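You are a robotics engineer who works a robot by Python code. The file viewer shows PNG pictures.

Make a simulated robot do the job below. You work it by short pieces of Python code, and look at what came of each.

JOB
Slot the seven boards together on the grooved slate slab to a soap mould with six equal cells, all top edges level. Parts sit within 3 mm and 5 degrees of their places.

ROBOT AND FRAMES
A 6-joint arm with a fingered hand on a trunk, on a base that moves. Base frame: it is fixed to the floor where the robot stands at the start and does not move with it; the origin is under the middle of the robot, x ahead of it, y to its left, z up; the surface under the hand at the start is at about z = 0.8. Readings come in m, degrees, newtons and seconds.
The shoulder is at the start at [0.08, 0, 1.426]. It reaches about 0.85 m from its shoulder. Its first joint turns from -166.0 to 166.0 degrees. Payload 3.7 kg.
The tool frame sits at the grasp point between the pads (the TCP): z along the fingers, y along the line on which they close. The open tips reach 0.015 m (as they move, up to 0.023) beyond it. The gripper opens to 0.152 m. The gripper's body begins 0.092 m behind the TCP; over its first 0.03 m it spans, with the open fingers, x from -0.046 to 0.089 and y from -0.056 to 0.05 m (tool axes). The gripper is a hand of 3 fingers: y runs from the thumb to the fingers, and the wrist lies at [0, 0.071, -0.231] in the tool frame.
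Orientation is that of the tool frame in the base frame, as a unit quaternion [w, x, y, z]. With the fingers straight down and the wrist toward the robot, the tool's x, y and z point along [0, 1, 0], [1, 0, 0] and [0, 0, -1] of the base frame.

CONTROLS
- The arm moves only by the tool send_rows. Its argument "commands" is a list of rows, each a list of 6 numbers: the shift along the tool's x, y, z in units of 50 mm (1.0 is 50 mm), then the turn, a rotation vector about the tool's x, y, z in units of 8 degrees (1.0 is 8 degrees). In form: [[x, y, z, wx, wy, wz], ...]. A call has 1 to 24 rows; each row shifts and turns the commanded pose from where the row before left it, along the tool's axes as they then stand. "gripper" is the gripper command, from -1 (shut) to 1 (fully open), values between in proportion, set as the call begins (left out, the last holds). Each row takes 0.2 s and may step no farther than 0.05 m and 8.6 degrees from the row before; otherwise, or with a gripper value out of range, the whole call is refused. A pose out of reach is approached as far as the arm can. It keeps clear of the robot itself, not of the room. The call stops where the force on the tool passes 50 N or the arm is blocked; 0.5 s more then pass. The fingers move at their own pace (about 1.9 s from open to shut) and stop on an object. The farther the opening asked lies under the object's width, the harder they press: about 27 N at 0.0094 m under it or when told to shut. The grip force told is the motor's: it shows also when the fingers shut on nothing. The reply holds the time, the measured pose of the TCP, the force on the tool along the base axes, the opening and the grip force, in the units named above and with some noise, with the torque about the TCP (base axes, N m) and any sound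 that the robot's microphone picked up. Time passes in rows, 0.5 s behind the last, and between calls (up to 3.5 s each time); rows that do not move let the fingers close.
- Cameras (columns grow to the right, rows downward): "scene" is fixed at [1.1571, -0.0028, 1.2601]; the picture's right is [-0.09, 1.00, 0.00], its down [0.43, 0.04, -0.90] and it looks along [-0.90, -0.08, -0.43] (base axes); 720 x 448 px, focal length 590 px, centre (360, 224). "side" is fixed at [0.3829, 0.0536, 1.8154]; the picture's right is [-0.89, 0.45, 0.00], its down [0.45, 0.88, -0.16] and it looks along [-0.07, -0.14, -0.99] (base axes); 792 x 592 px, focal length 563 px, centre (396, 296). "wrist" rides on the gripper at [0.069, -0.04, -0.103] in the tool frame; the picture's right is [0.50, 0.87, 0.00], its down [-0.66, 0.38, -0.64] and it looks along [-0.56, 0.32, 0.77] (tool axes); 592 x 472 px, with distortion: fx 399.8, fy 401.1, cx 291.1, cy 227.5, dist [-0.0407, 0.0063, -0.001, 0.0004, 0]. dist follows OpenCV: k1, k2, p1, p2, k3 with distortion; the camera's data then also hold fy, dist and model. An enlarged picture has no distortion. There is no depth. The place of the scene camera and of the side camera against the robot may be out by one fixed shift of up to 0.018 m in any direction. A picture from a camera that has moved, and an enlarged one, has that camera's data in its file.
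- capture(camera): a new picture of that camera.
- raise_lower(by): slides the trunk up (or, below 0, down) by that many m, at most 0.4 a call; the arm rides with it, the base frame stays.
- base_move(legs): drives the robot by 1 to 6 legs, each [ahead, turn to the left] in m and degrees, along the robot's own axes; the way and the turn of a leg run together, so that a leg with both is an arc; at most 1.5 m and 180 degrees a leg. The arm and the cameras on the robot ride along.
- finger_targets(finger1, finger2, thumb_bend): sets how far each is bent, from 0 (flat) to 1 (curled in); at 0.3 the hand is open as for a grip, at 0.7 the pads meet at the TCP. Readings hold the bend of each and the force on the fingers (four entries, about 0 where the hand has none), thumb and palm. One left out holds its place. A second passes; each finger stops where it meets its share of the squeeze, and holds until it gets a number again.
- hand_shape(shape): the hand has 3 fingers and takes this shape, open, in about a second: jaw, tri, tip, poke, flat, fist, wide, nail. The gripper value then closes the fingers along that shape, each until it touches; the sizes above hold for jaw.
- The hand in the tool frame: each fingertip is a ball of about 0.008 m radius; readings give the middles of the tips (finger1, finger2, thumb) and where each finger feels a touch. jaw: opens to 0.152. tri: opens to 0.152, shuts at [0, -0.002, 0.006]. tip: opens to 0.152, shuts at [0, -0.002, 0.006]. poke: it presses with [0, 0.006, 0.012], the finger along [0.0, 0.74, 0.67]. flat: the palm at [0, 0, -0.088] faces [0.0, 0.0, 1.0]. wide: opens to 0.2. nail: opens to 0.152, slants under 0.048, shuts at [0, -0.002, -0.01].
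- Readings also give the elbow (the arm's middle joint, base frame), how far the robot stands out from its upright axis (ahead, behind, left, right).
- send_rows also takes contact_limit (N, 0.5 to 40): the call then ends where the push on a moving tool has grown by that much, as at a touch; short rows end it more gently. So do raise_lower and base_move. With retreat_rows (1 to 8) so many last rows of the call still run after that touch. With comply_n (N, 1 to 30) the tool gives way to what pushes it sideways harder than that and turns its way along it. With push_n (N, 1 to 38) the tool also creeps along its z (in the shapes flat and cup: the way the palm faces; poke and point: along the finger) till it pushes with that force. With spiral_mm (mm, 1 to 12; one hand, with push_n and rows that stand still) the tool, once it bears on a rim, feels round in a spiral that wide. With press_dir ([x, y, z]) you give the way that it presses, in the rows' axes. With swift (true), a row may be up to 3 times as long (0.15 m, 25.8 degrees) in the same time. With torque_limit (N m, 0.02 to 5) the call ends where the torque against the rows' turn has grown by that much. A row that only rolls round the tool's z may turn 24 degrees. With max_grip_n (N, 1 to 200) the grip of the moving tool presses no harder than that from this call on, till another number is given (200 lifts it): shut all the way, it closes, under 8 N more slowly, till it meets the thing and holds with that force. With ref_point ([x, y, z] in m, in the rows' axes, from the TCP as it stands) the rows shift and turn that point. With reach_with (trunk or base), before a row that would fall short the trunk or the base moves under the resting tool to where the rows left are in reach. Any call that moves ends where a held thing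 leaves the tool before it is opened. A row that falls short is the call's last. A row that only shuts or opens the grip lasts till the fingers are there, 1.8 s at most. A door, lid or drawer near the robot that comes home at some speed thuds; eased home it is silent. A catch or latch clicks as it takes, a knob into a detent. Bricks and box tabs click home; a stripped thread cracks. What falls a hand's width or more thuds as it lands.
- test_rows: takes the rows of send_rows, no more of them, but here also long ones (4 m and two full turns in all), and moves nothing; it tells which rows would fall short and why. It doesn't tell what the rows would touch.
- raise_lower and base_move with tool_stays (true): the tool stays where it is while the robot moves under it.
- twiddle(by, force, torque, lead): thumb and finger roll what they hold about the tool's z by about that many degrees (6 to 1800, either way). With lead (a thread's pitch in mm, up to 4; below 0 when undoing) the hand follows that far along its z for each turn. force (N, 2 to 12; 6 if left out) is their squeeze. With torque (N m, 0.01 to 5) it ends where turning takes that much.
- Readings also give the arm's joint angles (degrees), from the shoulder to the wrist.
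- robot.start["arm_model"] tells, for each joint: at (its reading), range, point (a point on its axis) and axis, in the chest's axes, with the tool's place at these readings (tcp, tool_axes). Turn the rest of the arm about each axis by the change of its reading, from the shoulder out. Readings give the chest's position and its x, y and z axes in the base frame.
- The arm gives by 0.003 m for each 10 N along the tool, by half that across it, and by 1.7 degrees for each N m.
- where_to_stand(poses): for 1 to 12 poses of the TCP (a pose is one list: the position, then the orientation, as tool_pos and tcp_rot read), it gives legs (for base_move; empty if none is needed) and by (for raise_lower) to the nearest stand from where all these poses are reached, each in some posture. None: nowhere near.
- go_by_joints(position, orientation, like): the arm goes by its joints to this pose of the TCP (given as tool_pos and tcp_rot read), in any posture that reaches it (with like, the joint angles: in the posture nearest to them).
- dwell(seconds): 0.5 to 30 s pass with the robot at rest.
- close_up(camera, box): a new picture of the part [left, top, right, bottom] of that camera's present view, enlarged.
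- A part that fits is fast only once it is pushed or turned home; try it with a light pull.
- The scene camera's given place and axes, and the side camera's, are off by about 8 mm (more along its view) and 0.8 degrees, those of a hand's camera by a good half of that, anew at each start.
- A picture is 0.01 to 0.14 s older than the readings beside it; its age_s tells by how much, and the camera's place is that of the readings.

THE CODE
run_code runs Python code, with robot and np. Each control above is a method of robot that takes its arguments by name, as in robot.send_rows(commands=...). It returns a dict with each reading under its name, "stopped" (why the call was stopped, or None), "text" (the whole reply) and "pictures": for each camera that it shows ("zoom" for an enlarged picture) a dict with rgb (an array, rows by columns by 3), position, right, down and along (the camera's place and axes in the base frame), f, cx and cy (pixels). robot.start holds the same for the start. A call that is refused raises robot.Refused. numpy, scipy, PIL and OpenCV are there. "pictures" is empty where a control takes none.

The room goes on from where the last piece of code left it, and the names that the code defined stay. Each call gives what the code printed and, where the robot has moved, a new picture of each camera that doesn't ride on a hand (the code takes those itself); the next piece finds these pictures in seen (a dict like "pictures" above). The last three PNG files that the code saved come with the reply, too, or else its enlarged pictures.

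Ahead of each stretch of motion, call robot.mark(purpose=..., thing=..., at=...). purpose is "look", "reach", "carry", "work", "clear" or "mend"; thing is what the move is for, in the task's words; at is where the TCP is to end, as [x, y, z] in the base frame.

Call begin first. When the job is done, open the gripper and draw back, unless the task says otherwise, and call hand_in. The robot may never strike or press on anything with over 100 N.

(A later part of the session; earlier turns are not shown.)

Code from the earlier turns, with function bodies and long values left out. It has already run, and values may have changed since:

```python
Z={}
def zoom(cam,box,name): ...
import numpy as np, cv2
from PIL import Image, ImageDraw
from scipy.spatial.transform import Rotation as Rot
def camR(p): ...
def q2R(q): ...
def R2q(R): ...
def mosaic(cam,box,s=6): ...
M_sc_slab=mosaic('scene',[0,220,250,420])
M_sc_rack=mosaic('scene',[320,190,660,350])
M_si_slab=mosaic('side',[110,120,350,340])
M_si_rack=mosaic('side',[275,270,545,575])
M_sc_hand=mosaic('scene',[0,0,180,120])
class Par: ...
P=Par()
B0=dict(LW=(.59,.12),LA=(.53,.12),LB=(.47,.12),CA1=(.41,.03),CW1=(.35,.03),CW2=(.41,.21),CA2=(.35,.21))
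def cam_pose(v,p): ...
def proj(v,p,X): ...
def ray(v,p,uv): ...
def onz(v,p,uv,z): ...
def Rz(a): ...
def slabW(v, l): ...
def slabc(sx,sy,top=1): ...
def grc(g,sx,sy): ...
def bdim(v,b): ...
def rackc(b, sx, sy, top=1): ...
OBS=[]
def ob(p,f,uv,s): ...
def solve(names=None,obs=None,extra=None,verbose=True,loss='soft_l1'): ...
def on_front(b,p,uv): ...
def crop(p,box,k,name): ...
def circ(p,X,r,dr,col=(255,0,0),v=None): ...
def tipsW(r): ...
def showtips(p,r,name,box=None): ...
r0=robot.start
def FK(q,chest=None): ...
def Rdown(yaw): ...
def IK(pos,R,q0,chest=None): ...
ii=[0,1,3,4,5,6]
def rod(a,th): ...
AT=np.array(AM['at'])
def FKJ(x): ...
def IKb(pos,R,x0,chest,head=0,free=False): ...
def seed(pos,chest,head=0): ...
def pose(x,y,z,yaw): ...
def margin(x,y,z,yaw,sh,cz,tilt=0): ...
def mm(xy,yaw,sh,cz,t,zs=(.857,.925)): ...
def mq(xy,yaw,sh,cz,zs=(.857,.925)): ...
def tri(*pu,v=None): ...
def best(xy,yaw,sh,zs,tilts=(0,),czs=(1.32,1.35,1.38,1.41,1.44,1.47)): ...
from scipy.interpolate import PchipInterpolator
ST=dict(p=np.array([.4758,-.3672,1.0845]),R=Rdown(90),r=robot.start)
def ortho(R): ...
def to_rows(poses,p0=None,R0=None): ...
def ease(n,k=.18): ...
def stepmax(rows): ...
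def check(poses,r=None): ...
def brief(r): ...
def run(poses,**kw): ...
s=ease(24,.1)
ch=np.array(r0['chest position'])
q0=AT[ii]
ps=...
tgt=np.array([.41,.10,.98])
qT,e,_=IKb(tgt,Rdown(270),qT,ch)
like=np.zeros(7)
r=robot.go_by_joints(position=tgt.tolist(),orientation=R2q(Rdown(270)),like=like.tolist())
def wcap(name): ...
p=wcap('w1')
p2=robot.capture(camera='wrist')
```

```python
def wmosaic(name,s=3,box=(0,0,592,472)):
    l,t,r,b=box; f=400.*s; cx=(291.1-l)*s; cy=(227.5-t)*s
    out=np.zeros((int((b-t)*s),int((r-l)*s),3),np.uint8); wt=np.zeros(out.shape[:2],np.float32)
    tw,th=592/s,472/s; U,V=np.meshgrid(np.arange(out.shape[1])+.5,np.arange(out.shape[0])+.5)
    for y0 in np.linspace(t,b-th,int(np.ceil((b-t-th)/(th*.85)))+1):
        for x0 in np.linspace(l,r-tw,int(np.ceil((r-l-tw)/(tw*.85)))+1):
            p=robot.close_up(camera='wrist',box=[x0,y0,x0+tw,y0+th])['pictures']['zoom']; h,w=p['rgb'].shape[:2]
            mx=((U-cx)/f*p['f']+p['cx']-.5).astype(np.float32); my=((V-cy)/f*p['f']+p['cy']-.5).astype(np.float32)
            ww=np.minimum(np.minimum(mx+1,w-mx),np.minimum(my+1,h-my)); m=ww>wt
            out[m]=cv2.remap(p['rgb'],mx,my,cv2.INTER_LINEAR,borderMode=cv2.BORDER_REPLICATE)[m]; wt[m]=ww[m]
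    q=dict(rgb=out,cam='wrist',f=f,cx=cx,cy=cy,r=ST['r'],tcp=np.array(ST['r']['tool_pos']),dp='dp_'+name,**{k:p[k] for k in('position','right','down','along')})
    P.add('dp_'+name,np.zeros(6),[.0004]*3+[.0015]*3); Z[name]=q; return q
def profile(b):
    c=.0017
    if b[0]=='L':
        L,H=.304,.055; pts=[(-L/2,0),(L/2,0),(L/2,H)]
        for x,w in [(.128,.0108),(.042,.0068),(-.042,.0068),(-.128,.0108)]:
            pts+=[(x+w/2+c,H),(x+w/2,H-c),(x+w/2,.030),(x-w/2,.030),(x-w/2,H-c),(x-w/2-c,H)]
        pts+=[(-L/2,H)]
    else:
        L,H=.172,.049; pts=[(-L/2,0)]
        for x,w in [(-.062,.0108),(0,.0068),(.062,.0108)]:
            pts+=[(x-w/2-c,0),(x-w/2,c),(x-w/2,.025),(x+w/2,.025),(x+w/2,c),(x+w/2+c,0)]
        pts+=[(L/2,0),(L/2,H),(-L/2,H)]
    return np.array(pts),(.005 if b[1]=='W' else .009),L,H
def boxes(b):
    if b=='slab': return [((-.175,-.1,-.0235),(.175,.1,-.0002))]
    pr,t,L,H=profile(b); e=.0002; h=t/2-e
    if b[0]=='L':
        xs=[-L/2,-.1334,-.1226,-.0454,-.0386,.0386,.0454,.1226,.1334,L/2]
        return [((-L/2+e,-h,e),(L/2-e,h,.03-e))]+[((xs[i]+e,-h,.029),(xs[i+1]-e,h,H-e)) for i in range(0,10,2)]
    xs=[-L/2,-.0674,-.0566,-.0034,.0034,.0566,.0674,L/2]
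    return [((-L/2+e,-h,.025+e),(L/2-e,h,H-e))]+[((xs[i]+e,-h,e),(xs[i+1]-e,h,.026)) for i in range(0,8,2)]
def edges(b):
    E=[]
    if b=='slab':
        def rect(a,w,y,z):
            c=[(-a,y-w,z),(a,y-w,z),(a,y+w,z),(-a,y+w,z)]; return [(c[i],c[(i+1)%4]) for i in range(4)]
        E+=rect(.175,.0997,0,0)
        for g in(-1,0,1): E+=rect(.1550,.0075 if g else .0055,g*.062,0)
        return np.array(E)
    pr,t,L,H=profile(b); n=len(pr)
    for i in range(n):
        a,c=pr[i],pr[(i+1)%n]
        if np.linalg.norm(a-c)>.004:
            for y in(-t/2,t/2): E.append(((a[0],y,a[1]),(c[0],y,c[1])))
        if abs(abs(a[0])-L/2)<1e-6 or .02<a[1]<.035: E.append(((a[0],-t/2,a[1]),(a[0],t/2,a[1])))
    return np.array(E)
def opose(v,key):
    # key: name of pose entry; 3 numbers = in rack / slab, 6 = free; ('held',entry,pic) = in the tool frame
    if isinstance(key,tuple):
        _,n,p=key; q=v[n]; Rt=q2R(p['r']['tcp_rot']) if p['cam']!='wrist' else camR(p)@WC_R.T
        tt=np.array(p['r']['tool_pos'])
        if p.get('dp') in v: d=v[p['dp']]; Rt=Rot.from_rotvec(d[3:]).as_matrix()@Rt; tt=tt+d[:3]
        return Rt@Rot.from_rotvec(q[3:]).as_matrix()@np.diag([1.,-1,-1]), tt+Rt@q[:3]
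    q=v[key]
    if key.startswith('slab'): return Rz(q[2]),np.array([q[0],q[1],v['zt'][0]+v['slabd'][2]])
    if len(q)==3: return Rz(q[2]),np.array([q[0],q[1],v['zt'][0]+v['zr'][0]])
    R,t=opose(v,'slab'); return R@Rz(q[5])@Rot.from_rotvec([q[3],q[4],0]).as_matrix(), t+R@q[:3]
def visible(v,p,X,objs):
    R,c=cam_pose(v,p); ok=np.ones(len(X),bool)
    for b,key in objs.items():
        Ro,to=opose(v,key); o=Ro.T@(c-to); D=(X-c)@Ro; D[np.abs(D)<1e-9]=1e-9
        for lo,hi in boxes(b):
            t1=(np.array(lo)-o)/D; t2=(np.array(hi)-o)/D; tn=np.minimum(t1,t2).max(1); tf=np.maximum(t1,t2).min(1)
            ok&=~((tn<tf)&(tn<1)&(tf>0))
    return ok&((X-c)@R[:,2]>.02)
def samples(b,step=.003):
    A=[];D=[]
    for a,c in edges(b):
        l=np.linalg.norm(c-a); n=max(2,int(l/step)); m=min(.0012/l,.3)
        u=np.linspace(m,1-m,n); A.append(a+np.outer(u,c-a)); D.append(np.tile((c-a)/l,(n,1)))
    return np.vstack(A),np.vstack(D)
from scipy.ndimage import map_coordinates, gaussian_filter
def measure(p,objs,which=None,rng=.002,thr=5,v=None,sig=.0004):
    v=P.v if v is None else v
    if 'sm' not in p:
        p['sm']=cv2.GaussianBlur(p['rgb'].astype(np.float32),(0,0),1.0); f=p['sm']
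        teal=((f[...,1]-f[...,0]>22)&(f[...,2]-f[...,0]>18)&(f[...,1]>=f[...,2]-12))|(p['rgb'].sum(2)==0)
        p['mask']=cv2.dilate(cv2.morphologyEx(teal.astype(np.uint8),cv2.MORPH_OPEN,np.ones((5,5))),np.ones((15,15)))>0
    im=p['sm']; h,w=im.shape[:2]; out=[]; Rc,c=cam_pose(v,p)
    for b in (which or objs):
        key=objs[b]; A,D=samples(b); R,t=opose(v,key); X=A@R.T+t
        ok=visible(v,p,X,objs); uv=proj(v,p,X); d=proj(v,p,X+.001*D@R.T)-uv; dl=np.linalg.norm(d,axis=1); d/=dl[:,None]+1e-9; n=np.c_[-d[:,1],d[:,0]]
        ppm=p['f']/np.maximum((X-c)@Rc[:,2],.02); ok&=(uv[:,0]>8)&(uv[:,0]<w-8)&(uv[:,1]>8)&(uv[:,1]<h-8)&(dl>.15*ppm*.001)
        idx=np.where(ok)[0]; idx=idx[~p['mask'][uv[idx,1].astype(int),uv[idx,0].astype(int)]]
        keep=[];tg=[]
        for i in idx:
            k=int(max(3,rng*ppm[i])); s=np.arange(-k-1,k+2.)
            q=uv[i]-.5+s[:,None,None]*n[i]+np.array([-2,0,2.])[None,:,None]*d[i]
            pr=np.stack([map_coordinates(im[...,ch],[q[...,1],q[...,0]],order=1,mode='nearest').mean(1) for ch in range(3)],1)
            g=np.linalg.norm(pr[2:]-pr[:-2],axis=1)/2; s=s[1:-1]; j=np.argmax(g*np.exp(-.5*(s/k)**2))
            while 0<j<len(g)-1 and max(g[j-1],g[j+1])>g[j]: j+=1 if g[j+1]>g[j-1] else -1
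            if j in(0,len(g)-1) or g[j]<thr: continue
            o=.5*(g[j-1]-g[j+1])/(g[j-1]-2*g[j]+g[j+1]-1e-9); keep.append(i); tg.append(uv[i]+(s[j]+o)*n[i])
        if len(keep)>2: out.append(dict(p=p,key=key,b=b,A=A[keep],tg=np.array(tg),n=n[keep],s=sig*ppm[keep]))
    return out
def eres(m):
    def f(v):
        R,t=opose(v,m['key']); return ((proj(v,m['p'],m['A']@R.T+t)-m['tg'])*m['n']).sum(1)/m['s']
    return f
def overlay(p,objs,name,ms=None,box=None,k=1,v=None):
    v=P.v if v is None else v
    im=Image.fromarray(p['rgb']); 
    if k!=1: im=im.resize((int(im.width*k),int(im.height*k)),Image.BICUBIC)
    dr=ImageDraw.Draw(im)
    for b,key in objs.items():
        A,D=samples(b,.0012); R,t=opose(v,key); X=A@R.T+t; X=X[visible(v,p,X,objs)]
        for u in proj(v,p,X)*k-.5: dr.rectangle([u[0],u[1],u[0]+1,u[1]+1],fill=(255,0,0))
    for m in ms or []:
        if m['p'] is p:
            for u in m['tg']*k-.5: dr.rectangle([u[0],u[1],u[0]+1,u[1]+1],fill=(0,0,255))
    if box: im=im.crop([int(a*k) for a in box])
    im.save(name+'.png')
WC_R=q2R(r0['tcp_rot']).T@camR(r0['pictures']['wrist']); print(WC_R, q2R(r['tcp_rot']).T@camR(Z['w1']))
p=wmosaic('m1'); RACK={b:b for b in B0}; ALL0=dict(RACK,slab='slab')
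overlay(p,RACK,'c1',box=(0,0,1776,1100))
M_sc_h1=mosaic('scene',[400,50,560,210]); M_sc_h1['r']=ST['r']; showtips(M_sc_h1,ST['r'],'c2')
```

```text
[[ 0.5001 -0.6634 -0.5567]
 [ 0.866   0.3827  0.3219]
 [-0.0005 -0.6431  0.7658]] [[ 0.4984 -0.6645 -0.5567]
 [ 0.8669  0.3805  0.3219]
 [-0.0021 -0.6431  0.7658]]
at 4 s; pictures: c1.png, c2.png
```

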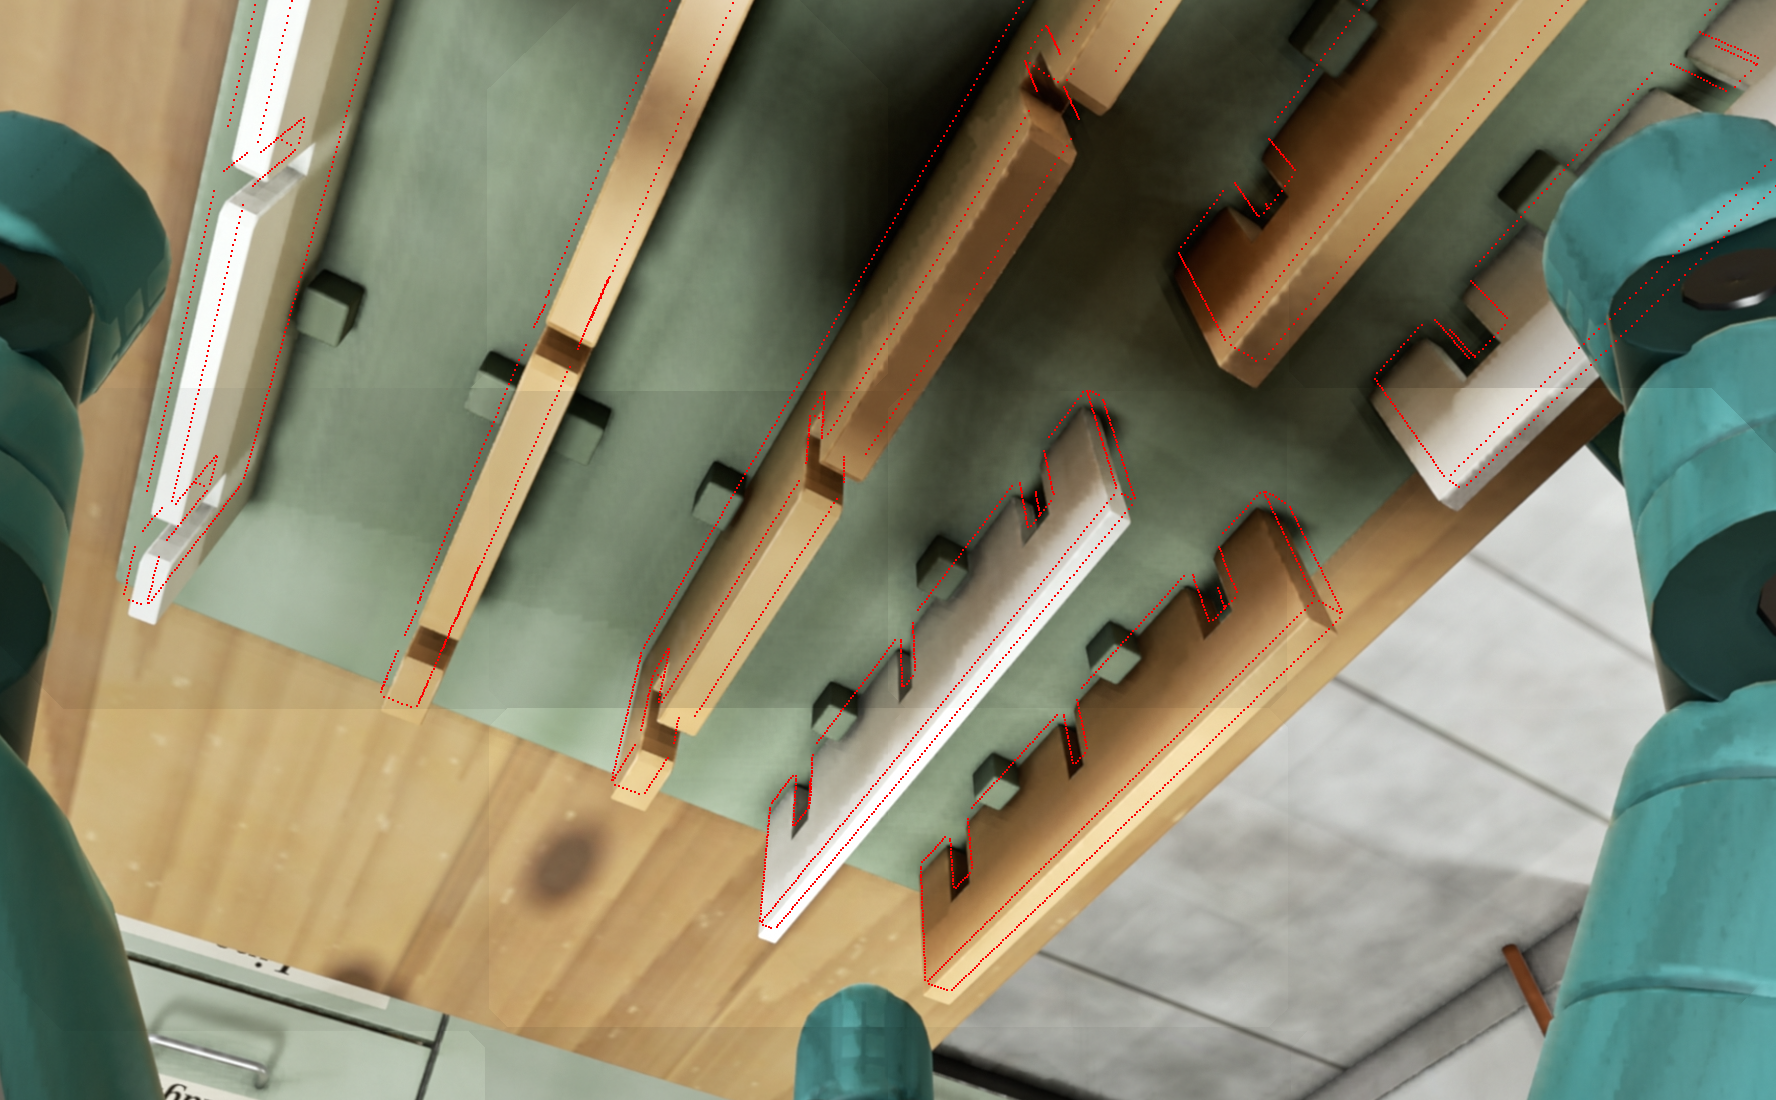

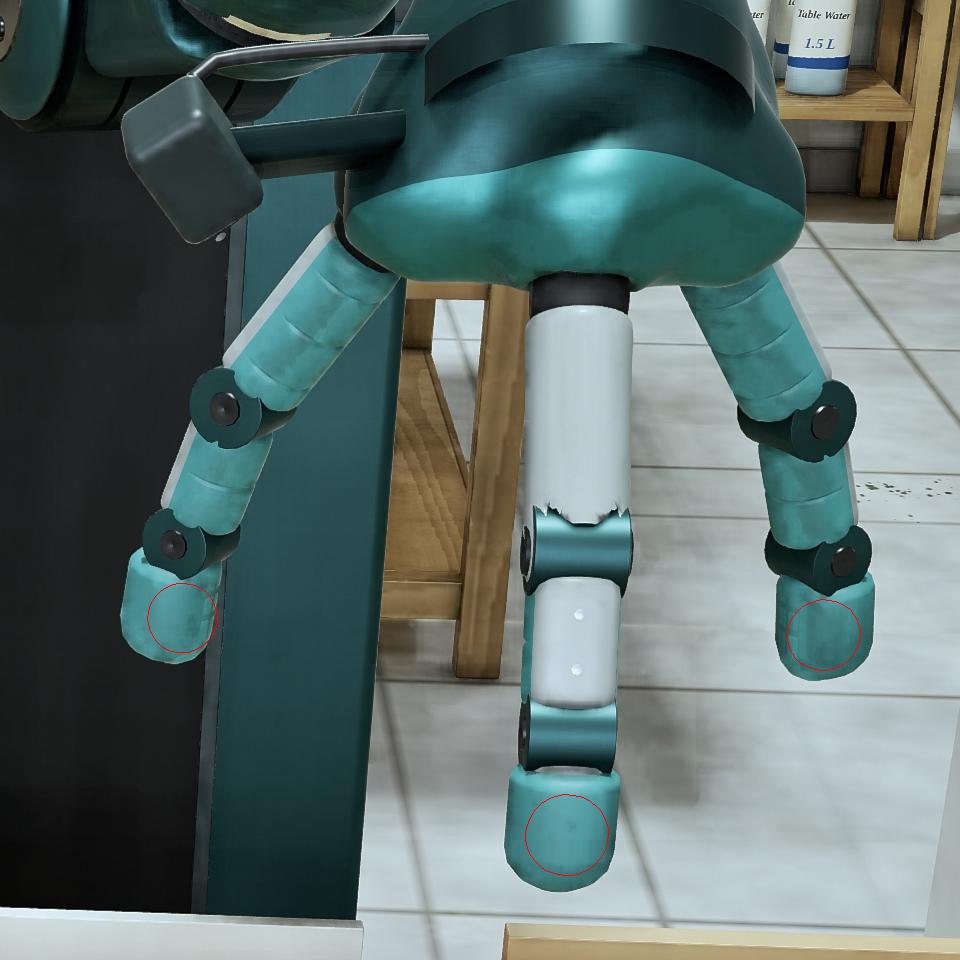

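```python
WC_R=ortho((WC_R+q2R(r['tcp_rot']).T@camR(Z['w1']))/2)
P.add('hd',[.087,.011,-.018],.02); P.add('hp',[.082,.012,-.05],.02); P.add('sc1',[.094,0,-.037],[.02,1e-4,.02]); P.add('sc2',[.095,0,-.028],[.02,1e-4,.02])
P.add('dp_h0',np.zeros(6),[.0004]*3+[.0015]*3)
ANG=dict(f1=30,f2=150,th=270)
def handpt(rd,fg,par,p,dp):
    a=np.radians(ANG[fg]); er=np.array([np.cos(a),np.sin(a),0]); el=np.array([-np.sin(a),np.cos(a),0]); Rt=q2R(rd['tcp_rot']); t=np.array(rd['tool_pos'])
    sg=np.sign((Rt.T@(p['position']-t)-er*.085)@el)
    def f(v):
        h=v[par]; d=v[dp]; return t+d[:3]+Rot.from_rotvec(d[3:]).as_matrix()@Rt@(h[0]*er+sg*h[1]*el+np.array([0,0,h[2]]))
    return f
r1=ST['r']; HOBS=[]
for rd,p,dp,L in [(r1,M_sc_h1,'dp_m1',[('f1','hd',(173,544)),('f2','hd',(843,563)),('f1','hp',(224,409)),('f2','hp',(825,421)),('th','hd',(524,737)),('th','sc1',(578,615)),('th','sc2',(577,669))]),
  (r0,M_sc_hand,'dp_h0',[('f2','hd',(149,482)),('f2','hp',(174,293)),('f1','hd',(832,494)),('f1','hp',(759,302)),('f1','sc1',(853,351)),('f1','sc2',(873,409))]),
  (r0,M_si_slab,'dp_h0',[('f1','hd',(478,431)),('f1','hp',(427,323)),('f1','sc1',(392,393)),('f1','sc2',(409,425))])]:
    for fg,par,uv in L: HOBS.append((p,handpt(rd,fg,par,p,dp),np.array(uv,float),4 if fg=='th' else 2))
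p=Z['m1']; WOBS=[(p,f,np.array(uv,float),3) for f,uv in [(rackc('LW',1,1),(129,614)),(rackc('LW',-1,1),(153,625)),(rackc('LA',1,1),(382,711)),(rackc('LA',-1,1),(419,725)),(rackc('LB',1,1),(612,798)),(rackc('LB',-1,1),(644,811)),(rackc('CW2',-1,1),(774,944)),(rackc('CW2',-1,-1),(1131,520)),(rackc('CA1',-1,1),(1256,388)),(rackc('CA1',1,1),(1220,368)),(rackc('CW1',-1,1),(1455,510)),(rackc('CA2',-1,-1),(1338,631)),(rackc('CA2',-1,1),(948,1005))]]
for n in('w0z','w0'): Z[n].update(dp='dp_h0',tcp=np.array(r0['tool_pos']),r=r0)
s=solve(obs=OBS+HOBS+WOBS)
for p,f,uv,sg in HOBS: print(np.round(proj(P.v,p,f(P.v))[0]-uv,1),end=' ')
```

```text
rms 0.35183843685746924 max 1.7450975845084964
scene_t [0.0011 0.0038 0.0018] [0.0035 0.0042 0.0043]
scene_r [ 0.002  -0.0001 -0.0006] [0.0009 0.0022 0.001 ]
side_t [ 0.0012 -0.0007  0.0019] [0.0037 0.0036 0.0046]
side_r [ 0.0005 -0.0067  0.0009] [0.0016 0.0016 0.0023]
shift [-0.0017  0.0026 -0.014 ] [0.0039 0.0034 0.0054]
wrist_t [ 0.0009  0.0001 -0.0034] [0.0012 0.0022 0.0027]
wrist_r [ 0.0017  0.0017 -0.0021] [0.003  0.0033 0.0023]
zt [0.7989] [0.0035]
slab [ 0.5223 -0.3394  0.1935] [0.0007 0.0006 0.0023]
slabd [0.3503 0.1995 0.0235] [0.0007 0.0005 0.0004]
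gr [0.3104 0.0621 0.0156 0.0112] [0.0005 0.0001 0.0002 0.0003]
zr [0.0094] [0.0006]
Ld [0.3042 0.0553] [0.0005 0.0003]
Cd [0.172  0.0493] [0.0003 0.0003]
th [0.0091 0.0054] [0.0002 0.0003]
LW [0.5112 0.1044 1.571 ] [0.0008 0.0006 0.0026]
LA [0.4511 0.1043 1.5712] [0.0008 0.0005 0.0027]
LB [0.3909 0.1043 1.571 ] [0.0008 0.0005 0.0027]
CA1 [ 0.3307 -0.001   1.5727] [0.0007 0.0004 0.0037]
CW1 [ 0.2706 -0.001   1.5706] [0.0008 0.0005 0.0038]
CW2 [0.3305 0.2094 1.5692] [0.0011 0.0006 0.0034]
CA2 [0.2704 0.2094 1.5694] [0.0011 0.0007 0.0036]
dp_m1 [ 0.0001 -0.     -0.0001 -0.0008 -0.      0.0003] [0.0004 0.0004 0.0003 0.0013 0.0014 0.0013]
hd [ 0.0813  0.0083 -0.0156] [0.0003 0.0003 0.0034]
hp [ 0.0699  0.0091 -0.0493] [0.0002 0.0003 0.0034]
sc1 [ 0.0825 -0.     -0.0406] [0.0005 0.0001 0.0034]
sc2 [ 0.0859 -0.     -0.0305] [0.0005 0.0001 0.0034]
dp_h0 [-0.0001  0.      0.0001  0.     -0.0004  0.0001] [0.0004 0.0004 0.0003 0.0012 0.0014 0.0013]
[-0.4  1.5] [ 0.5 -0.9] [-0.2 -0.2] [-0.3  0.8] [-1.2 -4.8] [ 1.2 -1.1] [-0.8  0.1] [ 0.2 -0.6] [-0.4 -0.3] [0.1 1.6] [-0.1  0.2] [-0.2  0. ] [-0.  -0.2] [-1.1 -0.2] [-0.1 -0.3] [0.6 0.3] [0.4 0.1]
at 4 s; pictures: none, as the robot has not moved
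```

```python
for p in (M_sc_rack,M_sc_slab,M_si_rack,M_si_slab): p['sm']=cv2.GaussianBlur(p['rgb'].astype(np.float32),(0,0),1.0); p['mask']=np.zeros(p['rgb'].shape[:2],bool)
M_si_slab['mask'][0:560,250:560]=True; M_si_slab['mask'][0:100,:]=True
P.prior['slabd']=(np.array([.35,.1994,.0235]),np.array([.0005,.0005,.001])); P.prior['Ld']=(np.array([.304,.055]),np.array([.0001,.0001])); P.prior['Cd']=(np.array([.172,.049]),np.array([.0001,.0001]))
for it in range(2):
    MS0=measure(M_sc_rack,RACK,rng=.0012,sig=.001)+measure(M_si_rack,RACK,rng=.0012,sig=.001)+measure(Z['m1'],RACK,rng=.0012,sig=.001,thr=3)+measure(M_sc_slab,{'slab':'slab'},rng=.0012,thr=3,sig=.0015)+measure(M_si_slab,{'slab':'slab'},rng=.0012,thr=3,sig=.0015)
    s=solve(obs=OBS+HOBS,extra=[eres(m) for m in MS0],verbose=it==1)
for m in MS0: e=eres(m)(P.v); print(m['p']['cam'],m['b'],len(e),round(np.median(np.abs(e)),2),end=' | ')
overlay(Z['m1'],RACK,'c1',box=(0,0,1776,1100)); overlay(M_sc_slab,{'slab':'slab'},'c2')
```

```text
rms 0.34653865646437226 max 1.6717959636214952
scene_t [0.0011 0.0028 0.0021] [0.0034 0.004  0.0042]
scene_r [ 0.0006 -0.0006 -0.0001] [0.0003 0.0019 0.0009]
side_t [ 0.0011 -0.0005  0.0035] [0.0036 0.0035 0.0044]
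side_r [ 0.0004 -0.0079  0.001 ] [0.0008 0.0008 0.0021]
shift [-0.0025  0.0027 -0.0134] [0.0038 0.0034 0.0052]
wrist_t [ 0.001  -0.0001 -0.0037] [0.0006 0.0022 0.0026]
wrist_r [ 0.0006  0.0015 -0.0022] [0.0016 0.002  0.0019]
zt [0.8002] [0.0034]
slab [ 0.5224 -0.3392  0.1927] [0.0005 0.0004 0.0021]
slabd [0.3496 0.1993 0.0233] [0.0003 0.0003 0.0004]
gr [0.3095 0.0621 0.0156 0.0112] [0.0003 0.0001 0.0002 0.0003]
zr [0.0092] [0.0004]
Ld [0.3039 0.055 ] [0.0001 0.0001]
Cd [0.1719 0.049 ] [0.0001 0.0001]
th [0.009  0.0054] [0.0002 0.0003]
LW [0.5112 0.1039 1.5717] [0.0007 0.0004 0.0021]
LA [0.4512 0.1039 1.5713] [0.0007 0.0004 0.0021]
LB [0.3911 0.1038 1.5707] [0.0007 0.0004 0.0021]
CA1 [ 0.3312 -0.0013  1.5723] [0.0005 0.0004 0.0024]
CW1 [ 0.2711 -0.0013  1.5725] [0.0005 0.0005 0.0025]
CW2 [0.3311 0.2086 1.5701] [0.0009 0.0004 0.0023]
CA2 [0.2712 0.2087 1.5709] [0.0009 0.0005 0.0023]
dp_m1 [ 0.0002 -0.0004 -0.0002 -0.0011 -0.0008  0.0007] [0.0004 0.0004 0.0003 0.0012 0.0013 0.0012]
hd [ 0.0812  0.0083 -0.0163] [0.0002 0.0003 0.0034]
hp [ 0.0698  0.0091 -0.05  ] [0.0002 0.0003 0.0034]
sc1 [ 0.0825  0.     -0.0413] [0.0005 0.0001 0.0034]
sc2 [ 0.0859  0.     -0.0313] [0.0005 0.0001 0.0034]
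dp_h0 [-0.0002  0.0004  0.0002 -0.0007 -0.0013  0.    ] [0.0004 0.0004 0.0003 0.0011 0.0014 0.0012]
scene LW 413 0.24 | scene LA 321 0.24 | scene LB 302 0.28 | scene CA1 183 0.29 | scene CW1 141 0.32 | scene CW2 153 0.26 | scene CA2 156 0.21 | side LW 382 0.41 | side LA 333 0.33 | side LB 341 0.5 | side CA1 182 0.41 | side CW1 188 0.44 | side CW2 210 0.48 | side CA2 207 0.39 | wrist LW 179 0.4 | wrist LA 137 0.53 | wrist LB 265 0.31 | wrist CA1 96 0.32 | wrist CW1 90 0.22 | wrist CW2 256 0.39 | wrist CA2 253 0.2 | scene slab 980 0.09 | side slab 937 0.11 |
at 4 s; pictures: c1.png, c2.png
```

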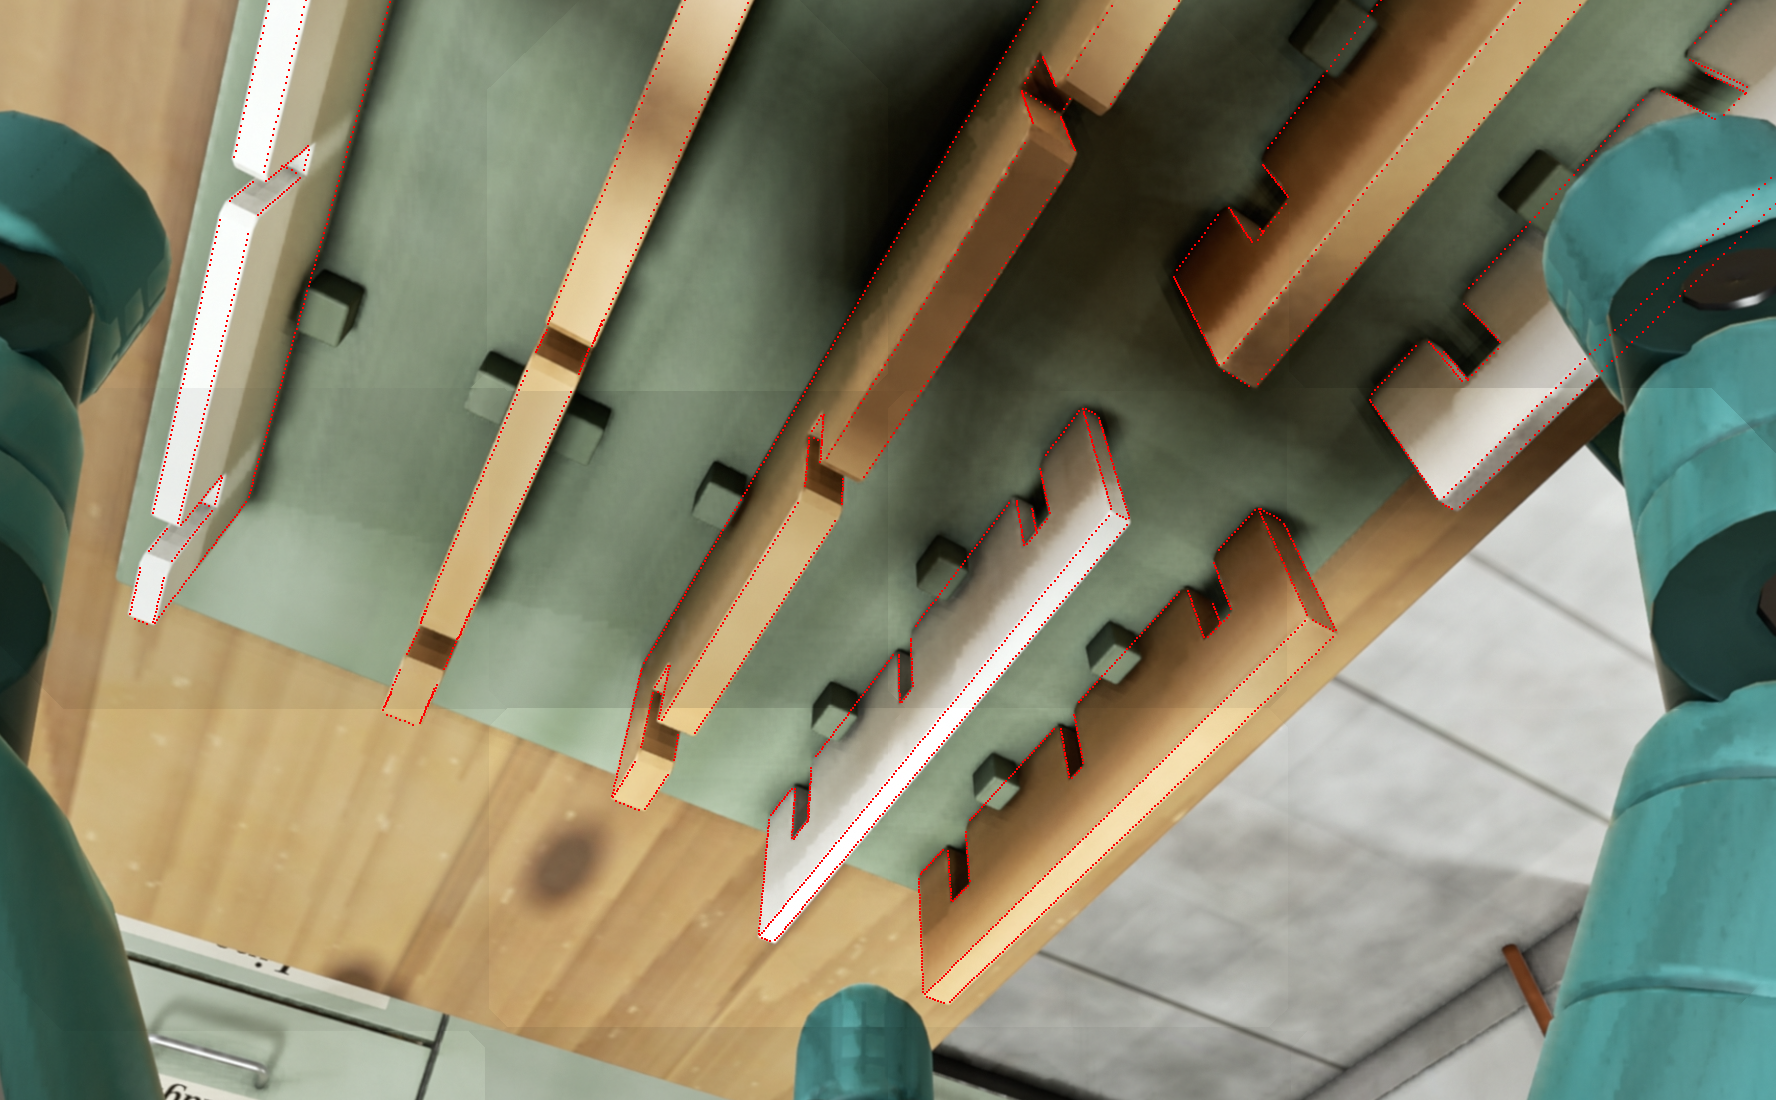

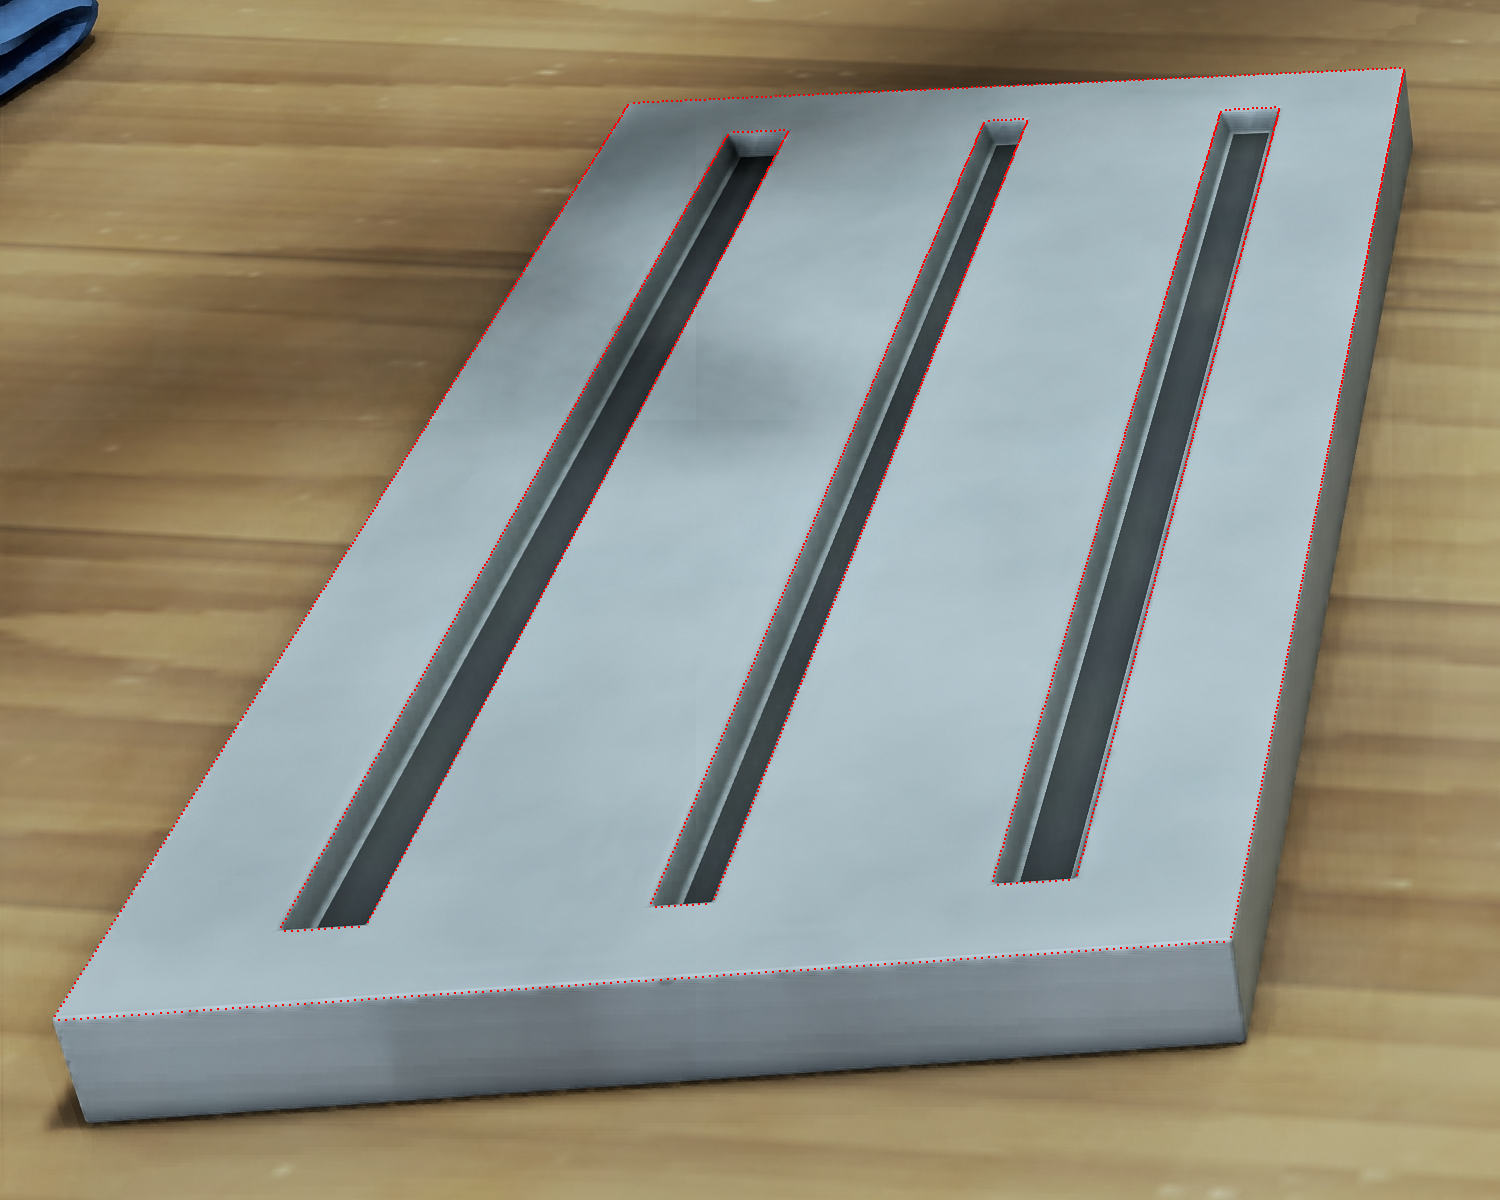

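```python
legs=[[0,-78],[.155,0],[.152,73]]
x=y=h=0; q=np.array(ST['r']['joint angles'])[ii]; worst=[]
for d,tn in legs:
    for k in range(6):
        hm=np.radians(h+tn/12); x+=d/6*np.cos(hm); y+=d/6*np.sin(hm); h+=tn/6
        q,e,ps=IKb(ST['p'],ST['R'],q,np.array([x,y,1.4257]),h); worst.append(np.r_[x,y,h,q,e])
print(np.round(worst,2)[1::2])
assert max(w[-1] for w in worst)<1e-3
robot.mark(purpose='reach',thing='first long wooden board (stand from which rack and slab are both in reach)',at=ST['p'].tolist())
r=robot.base_move(legs=legs,tool_stays=True); ST['r']=r; brief(r); print(r['text'])
```

```text
[[   0.      0.    -26.    -52.76    5.1   119.96  -16.83  -88.29 -158.36    0.  ]
 [   0.      0.    -52.    -81.32   10.17  113.17  -18.37  -87.29 -155.83    0.  ]
 [   0.      0.    -78.   -106.91   15.65  105.18  -18.19  -84.79 -155.37    0.  ]
 [   0.01   -0.05  -78.   -114.25   18.46  100.83  -22.42  -85.56 -148.85    0.  ]
 [   0.02   -0.1   -78.   -120.84   22.22   94.76  -26.    -85.84 -142.59    0.  ]
 [   0.03   -0.15  -78.   -126.64   26.91   86.84  -28.95  -85.39 -136.43    0.  ]
 [   0.05   -0.2   -53.67 -110.22   25.96   88.49  -32.44  -89.68 -130.57    0.  ]
 [   0.09   -0.23  -29.33  -93.51   22.28   94.68  -35.55  -95.6  -126.27    0.  ]
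 [   0.14   -0.25   -5.    -76.05   16.31  104.17  -38.44 -102.04 -123.54    0.  ]]
t 29.2 stop None pos [0.4099, 0.1003, 0.9802] yaw -90.16 z [-0.0014 -0.0014 -1.    ] F [-0.2, -0.4, -0.1] T [0.0, 0.04, 0.0] open 0.1518 gf 0.0
   q [-76.4, 16.7, 0.0, 103.4, -38.3, -101.7, -123.5] chest [0.1347, -0.2457, 1.4266] err mm [-0.1  0.3  0.2] deg [-0.08  0.08 -0.16]
time: 29.2
tool_pos: [0.4099, 0.1003, 0.9802]
tcp_rot: [-0.001, -0.706, 0.708, 0.0]
wrist_force: [-0.2, -0.4, -0.1]
ft_torque: [0.0, 0.04, 0.0]
opening: 0.1518
gripper_force: 0.0
shape: jaw
bend: [0.3, 0.3, 0.3]
finger forces: [0.0, 0.1, 0.0, 0.1, 0.1, 0.0]
fingertips: [[0.073, 0.0422, 0.0057], [-0.0729, 0.0423, 0.006], [0.0, -0.0839, 0.0061]]
joint angles: [-76.4, 16.7, 0.0, 103.4, -38.3, -101.7, -123.5]
elbow: [0.2574, -0.1298, 1.1092]
trunk travel left (down, up): [-0.787, 0.053]
robot x, y, heading: [0.1341, -0.2458, -5.8]
stands out: [0.333, 0.268, 0.453, 0.304]
chest position: [0.1347, -0.2457, 1.4266]
chest axes: [[0.9951, -0.0991, 0.0], [0.0991, 0.9951, -0.0001], [0.0, 0.0001, 1.0]]
at 29 s; pictures: scene, side
```

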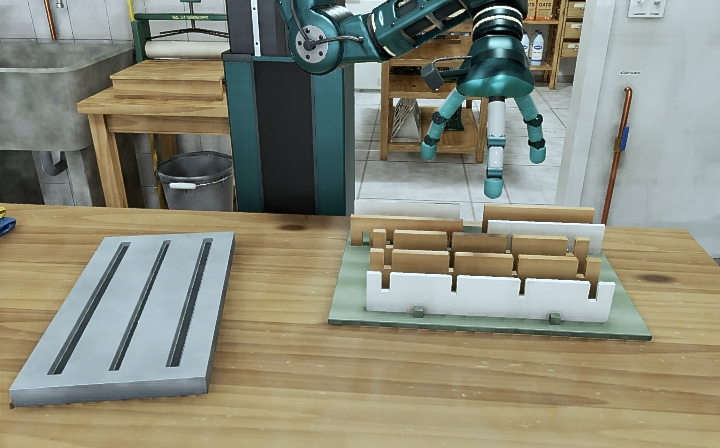

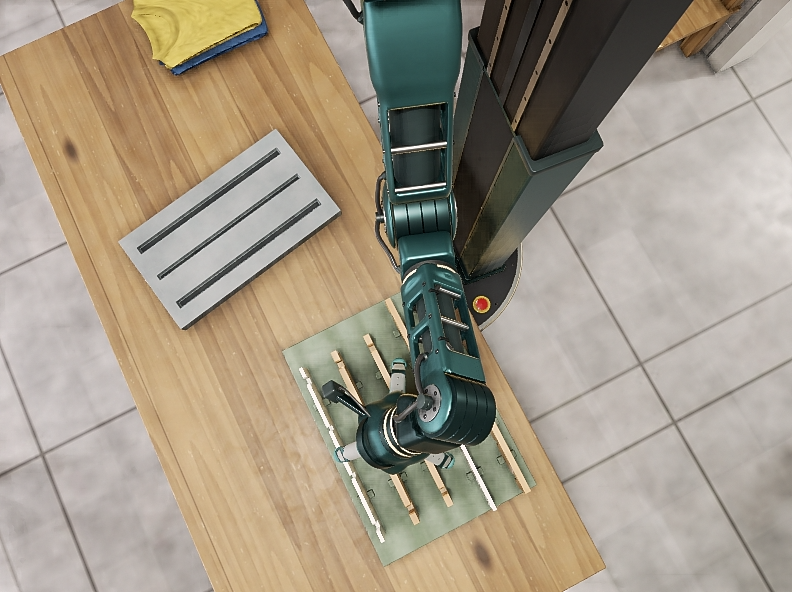

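```python
p=wmosaic('m2'); ms=measure(p,RACK,rng=.002,sig=.001,thr=3); P.prior['dp_m2']=(np.zeros(6),np.array([.003]*3+[.01]*3)); solve(['dp_m2'],obs=[],extra=[eres(m) for m in ms])
assert np.abs(P.v['dp_m2'][:3]).max()<.002
def spline(wps,n,k=.18):
    # wps: list of (pos,yaw[,extra rotation]); smooth path by arc length
    Pp=np.array([w[0] for w in wps],float); Y=np.array([w[1] for w in wps],float)
    d=np.r_[0,np.cumsum(np.maximum(np.linalg.norm(np.diff(Pp,axis=0),axis=1),np.abs(np.diff(Y))*.004))]; u=ease(n,k)*d[-1]
    return [(a,Rdown(y)) for a,y in zip(PchipInterpolator(d,Pp)(u),PchipInterpolator(d,Y)(u))]
g=np.array([P.v['LB'][0]-.0042,P.v['LB'][1],.861])
ps=spline([(ST['p'],270),(g+[0,0,.045],270),(g,270)],12,.3); print(stepmax(to_rows(ps)),[round(a[0][2],3) for a in ps])
print(robot.test_rows(commands=to_rows(ps))['text'])
robot.mark(purpose='reach',thing='first long wooden board',at=g.tolist())
r=run(ps,gripper=-.25); print(r['fingertips'],r['bend'])
M=mosaic('scene',[430,150,560,270]); showtips(M,r,'c1'); wcap('c2');
```

```text
rms 0.4998627586530501 max 2.5510350861232216
dp_m2 [-0.0008 -0.0003 -0.001  -0.0002 -0.001   0.0015] [0.0002 0.0002 0.0002 0.0013 0.001  0.0005]
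(np.float64(13.809638579178277), np.float64(0.0)) [np.float64(0.977), np.float64(0.97), np.float64(0.961), np.float64(0.948), np.float64(0.935), np.float64(0.922), np.float64(0.909), np.float64(0.895), np.float64(0.882), np.float64(0.872), np.float64(0.865), np.float64(0.861)]
every row is in reach
fingertips at the last pose, as now bent (base frame): [[0.344, 0.031, 0.855], [0.345, 0.177, 0.855], [0.47, 0.103, 0.855]]
t 31.9 stop None pos [0.3867, 0.1037, 0.8607] yaw -90.16 z [-0.0028 -0.0028 -1.    ] F [0.3, -0.3, 1.2] T [-0.03, -0.02, 0.0] open 0.0565 gf 0.0
   q [-79.9, 12.6, 0.0, 83.0, -38.4, -84.5, -105.7] chest [0.1347, -0.2457, 1.4266] err mm [-0.2 -0.1 -0.3] deg [-0.16  0.16 -0.16]
[[0.0326, 0.0177, 0.0056], [-0.0319, 0.0171, 0.0057], [-0.0004, -0.0364, 0.0065]] [0.55, 0.55, 0.55]
at 32 s; pictures: scene, side, c1.png, c2.png
```

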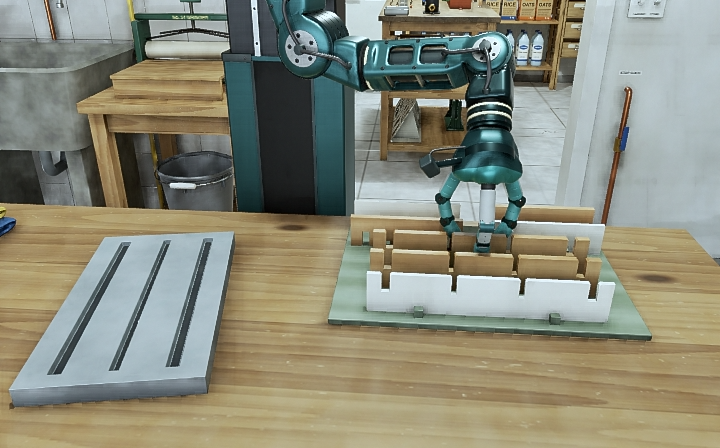

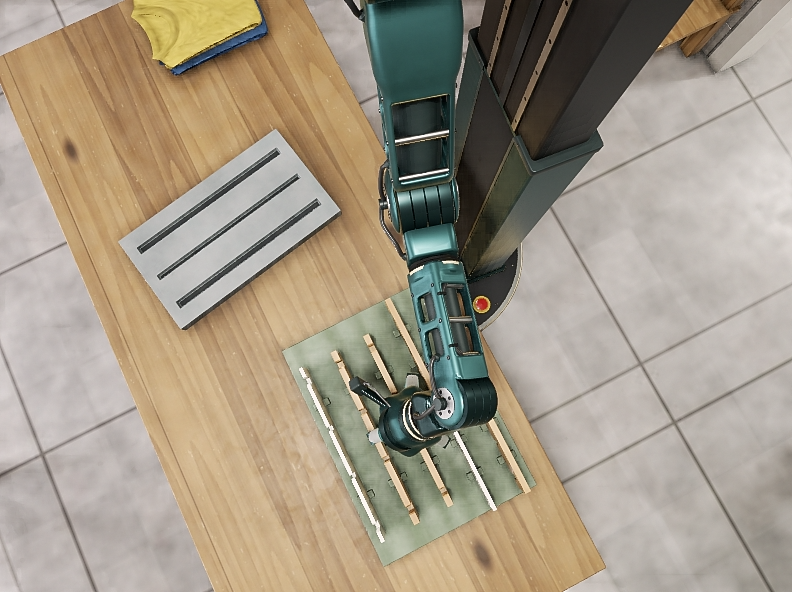

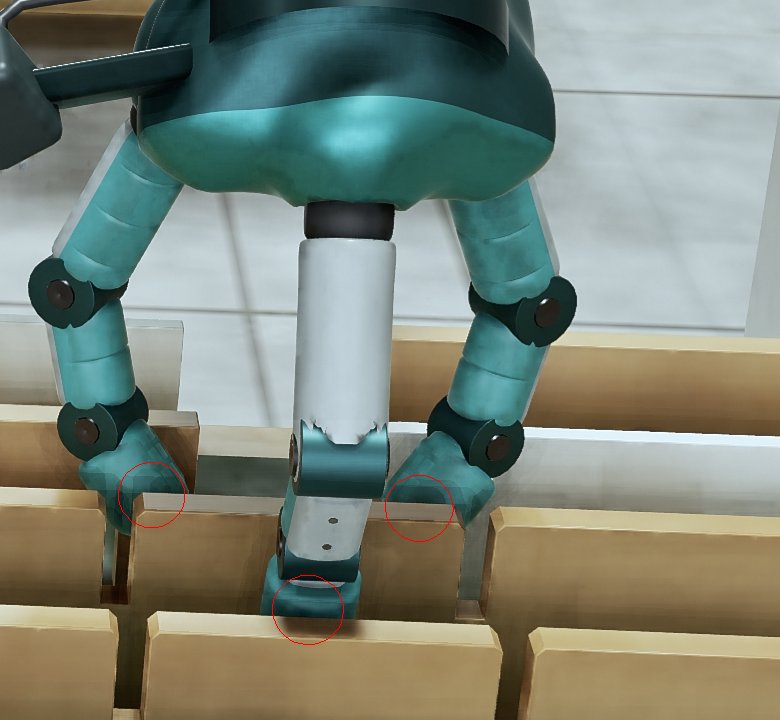

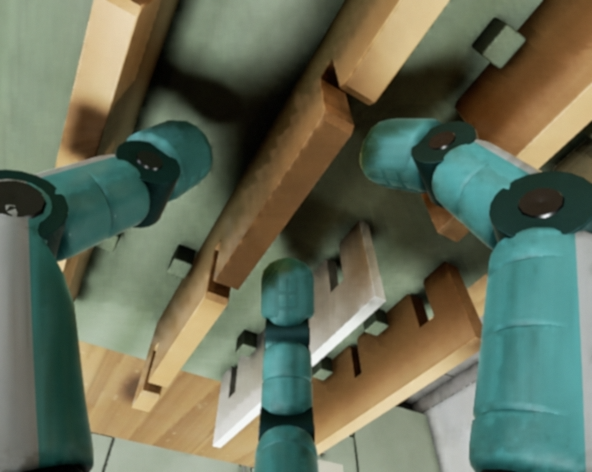

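```python
g2=g-[0,0,.002]
r=run([(g,Rdown(270)),(g-[0,0,.001],Rdown(270)),(g2,Rdown(270)),(g2,Rdown(270)),(g2,Rdown(270))],gripper=-1,max_grip_n=18); print(r['text'])
p=wmosaic('m3'); overlay(p,RACK,'c2'); M=mosaic('scene',[430,150,560,270]); showtips(M,r,'c1')
```

```text
t 34.8 stop None pos [0.3863, 0.1037, 0.8584] yaw -90.16 z [-0.0014 -0.0014 -1.    ] F [-0.2, 1.5, 0.0] T [0.02, 0.0, 0.05] open 0.0115 gf 18.0
   q [-79.9, 12.5, 0.0, 82.8, -38.5, -84.2, -105.5] chest [0.1348, -0.2457, 1.4265] err mm [-0.6 -0.1 -0.6] deg [-0.08  0.08 -0.16]
time: 34.8
tool_pos: [0.3863, 0.1037, 0.8584]
tcp_rot: [-0.001, -0.706, 0.708, 0.0]
wrist_force: [-0.2, 1.5, 0.0]
mean force: [-0.05, 0.73, 1.22]
ft_torque: [0.02, 0.0, 0.05]
opening: 0.0115
gripper_force: 18.0
shape: jaw
bend: [0.72, 0.71, 0.66]
finger forces: [0.0, 17.1, 0.1, 0.0, 19.5, 0.1]
fingertips: [[0.0056, 0.0044, 0.0018], [-0.0067, 0.0023, 0.005], [0.0002, -0.017, 0.007]]
touch: [-, [-0.0047, -0.0014, 0.0065], [-0.0001, -0.0116, 0.0058]]
joint angles: [-79.9, 12.5, 0.0, 82.8, -38.5, -84.2, -105.5]
elbow: [0.2426, -0.1493, 1.1004]
joints allow a turn about the tool's z of: [60.0, -50.0]
trunk travel left (down, up): [-0.787, 0.053]
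robot x, y, heading: [0.1341, -0.2458, -5.8]
stands out: [0.284, 0.268, 0.427, 0.304]
chest position: [0.1348, -0.2457, 1.4265]
chest axes: [[0.995, -0.0997, 0.0], [0.0997, 0.995, -0.0001], [0.0001, 0.0001, 1.0]]
at 35 s; pictures: scene, side, c2.png, c1.png
```

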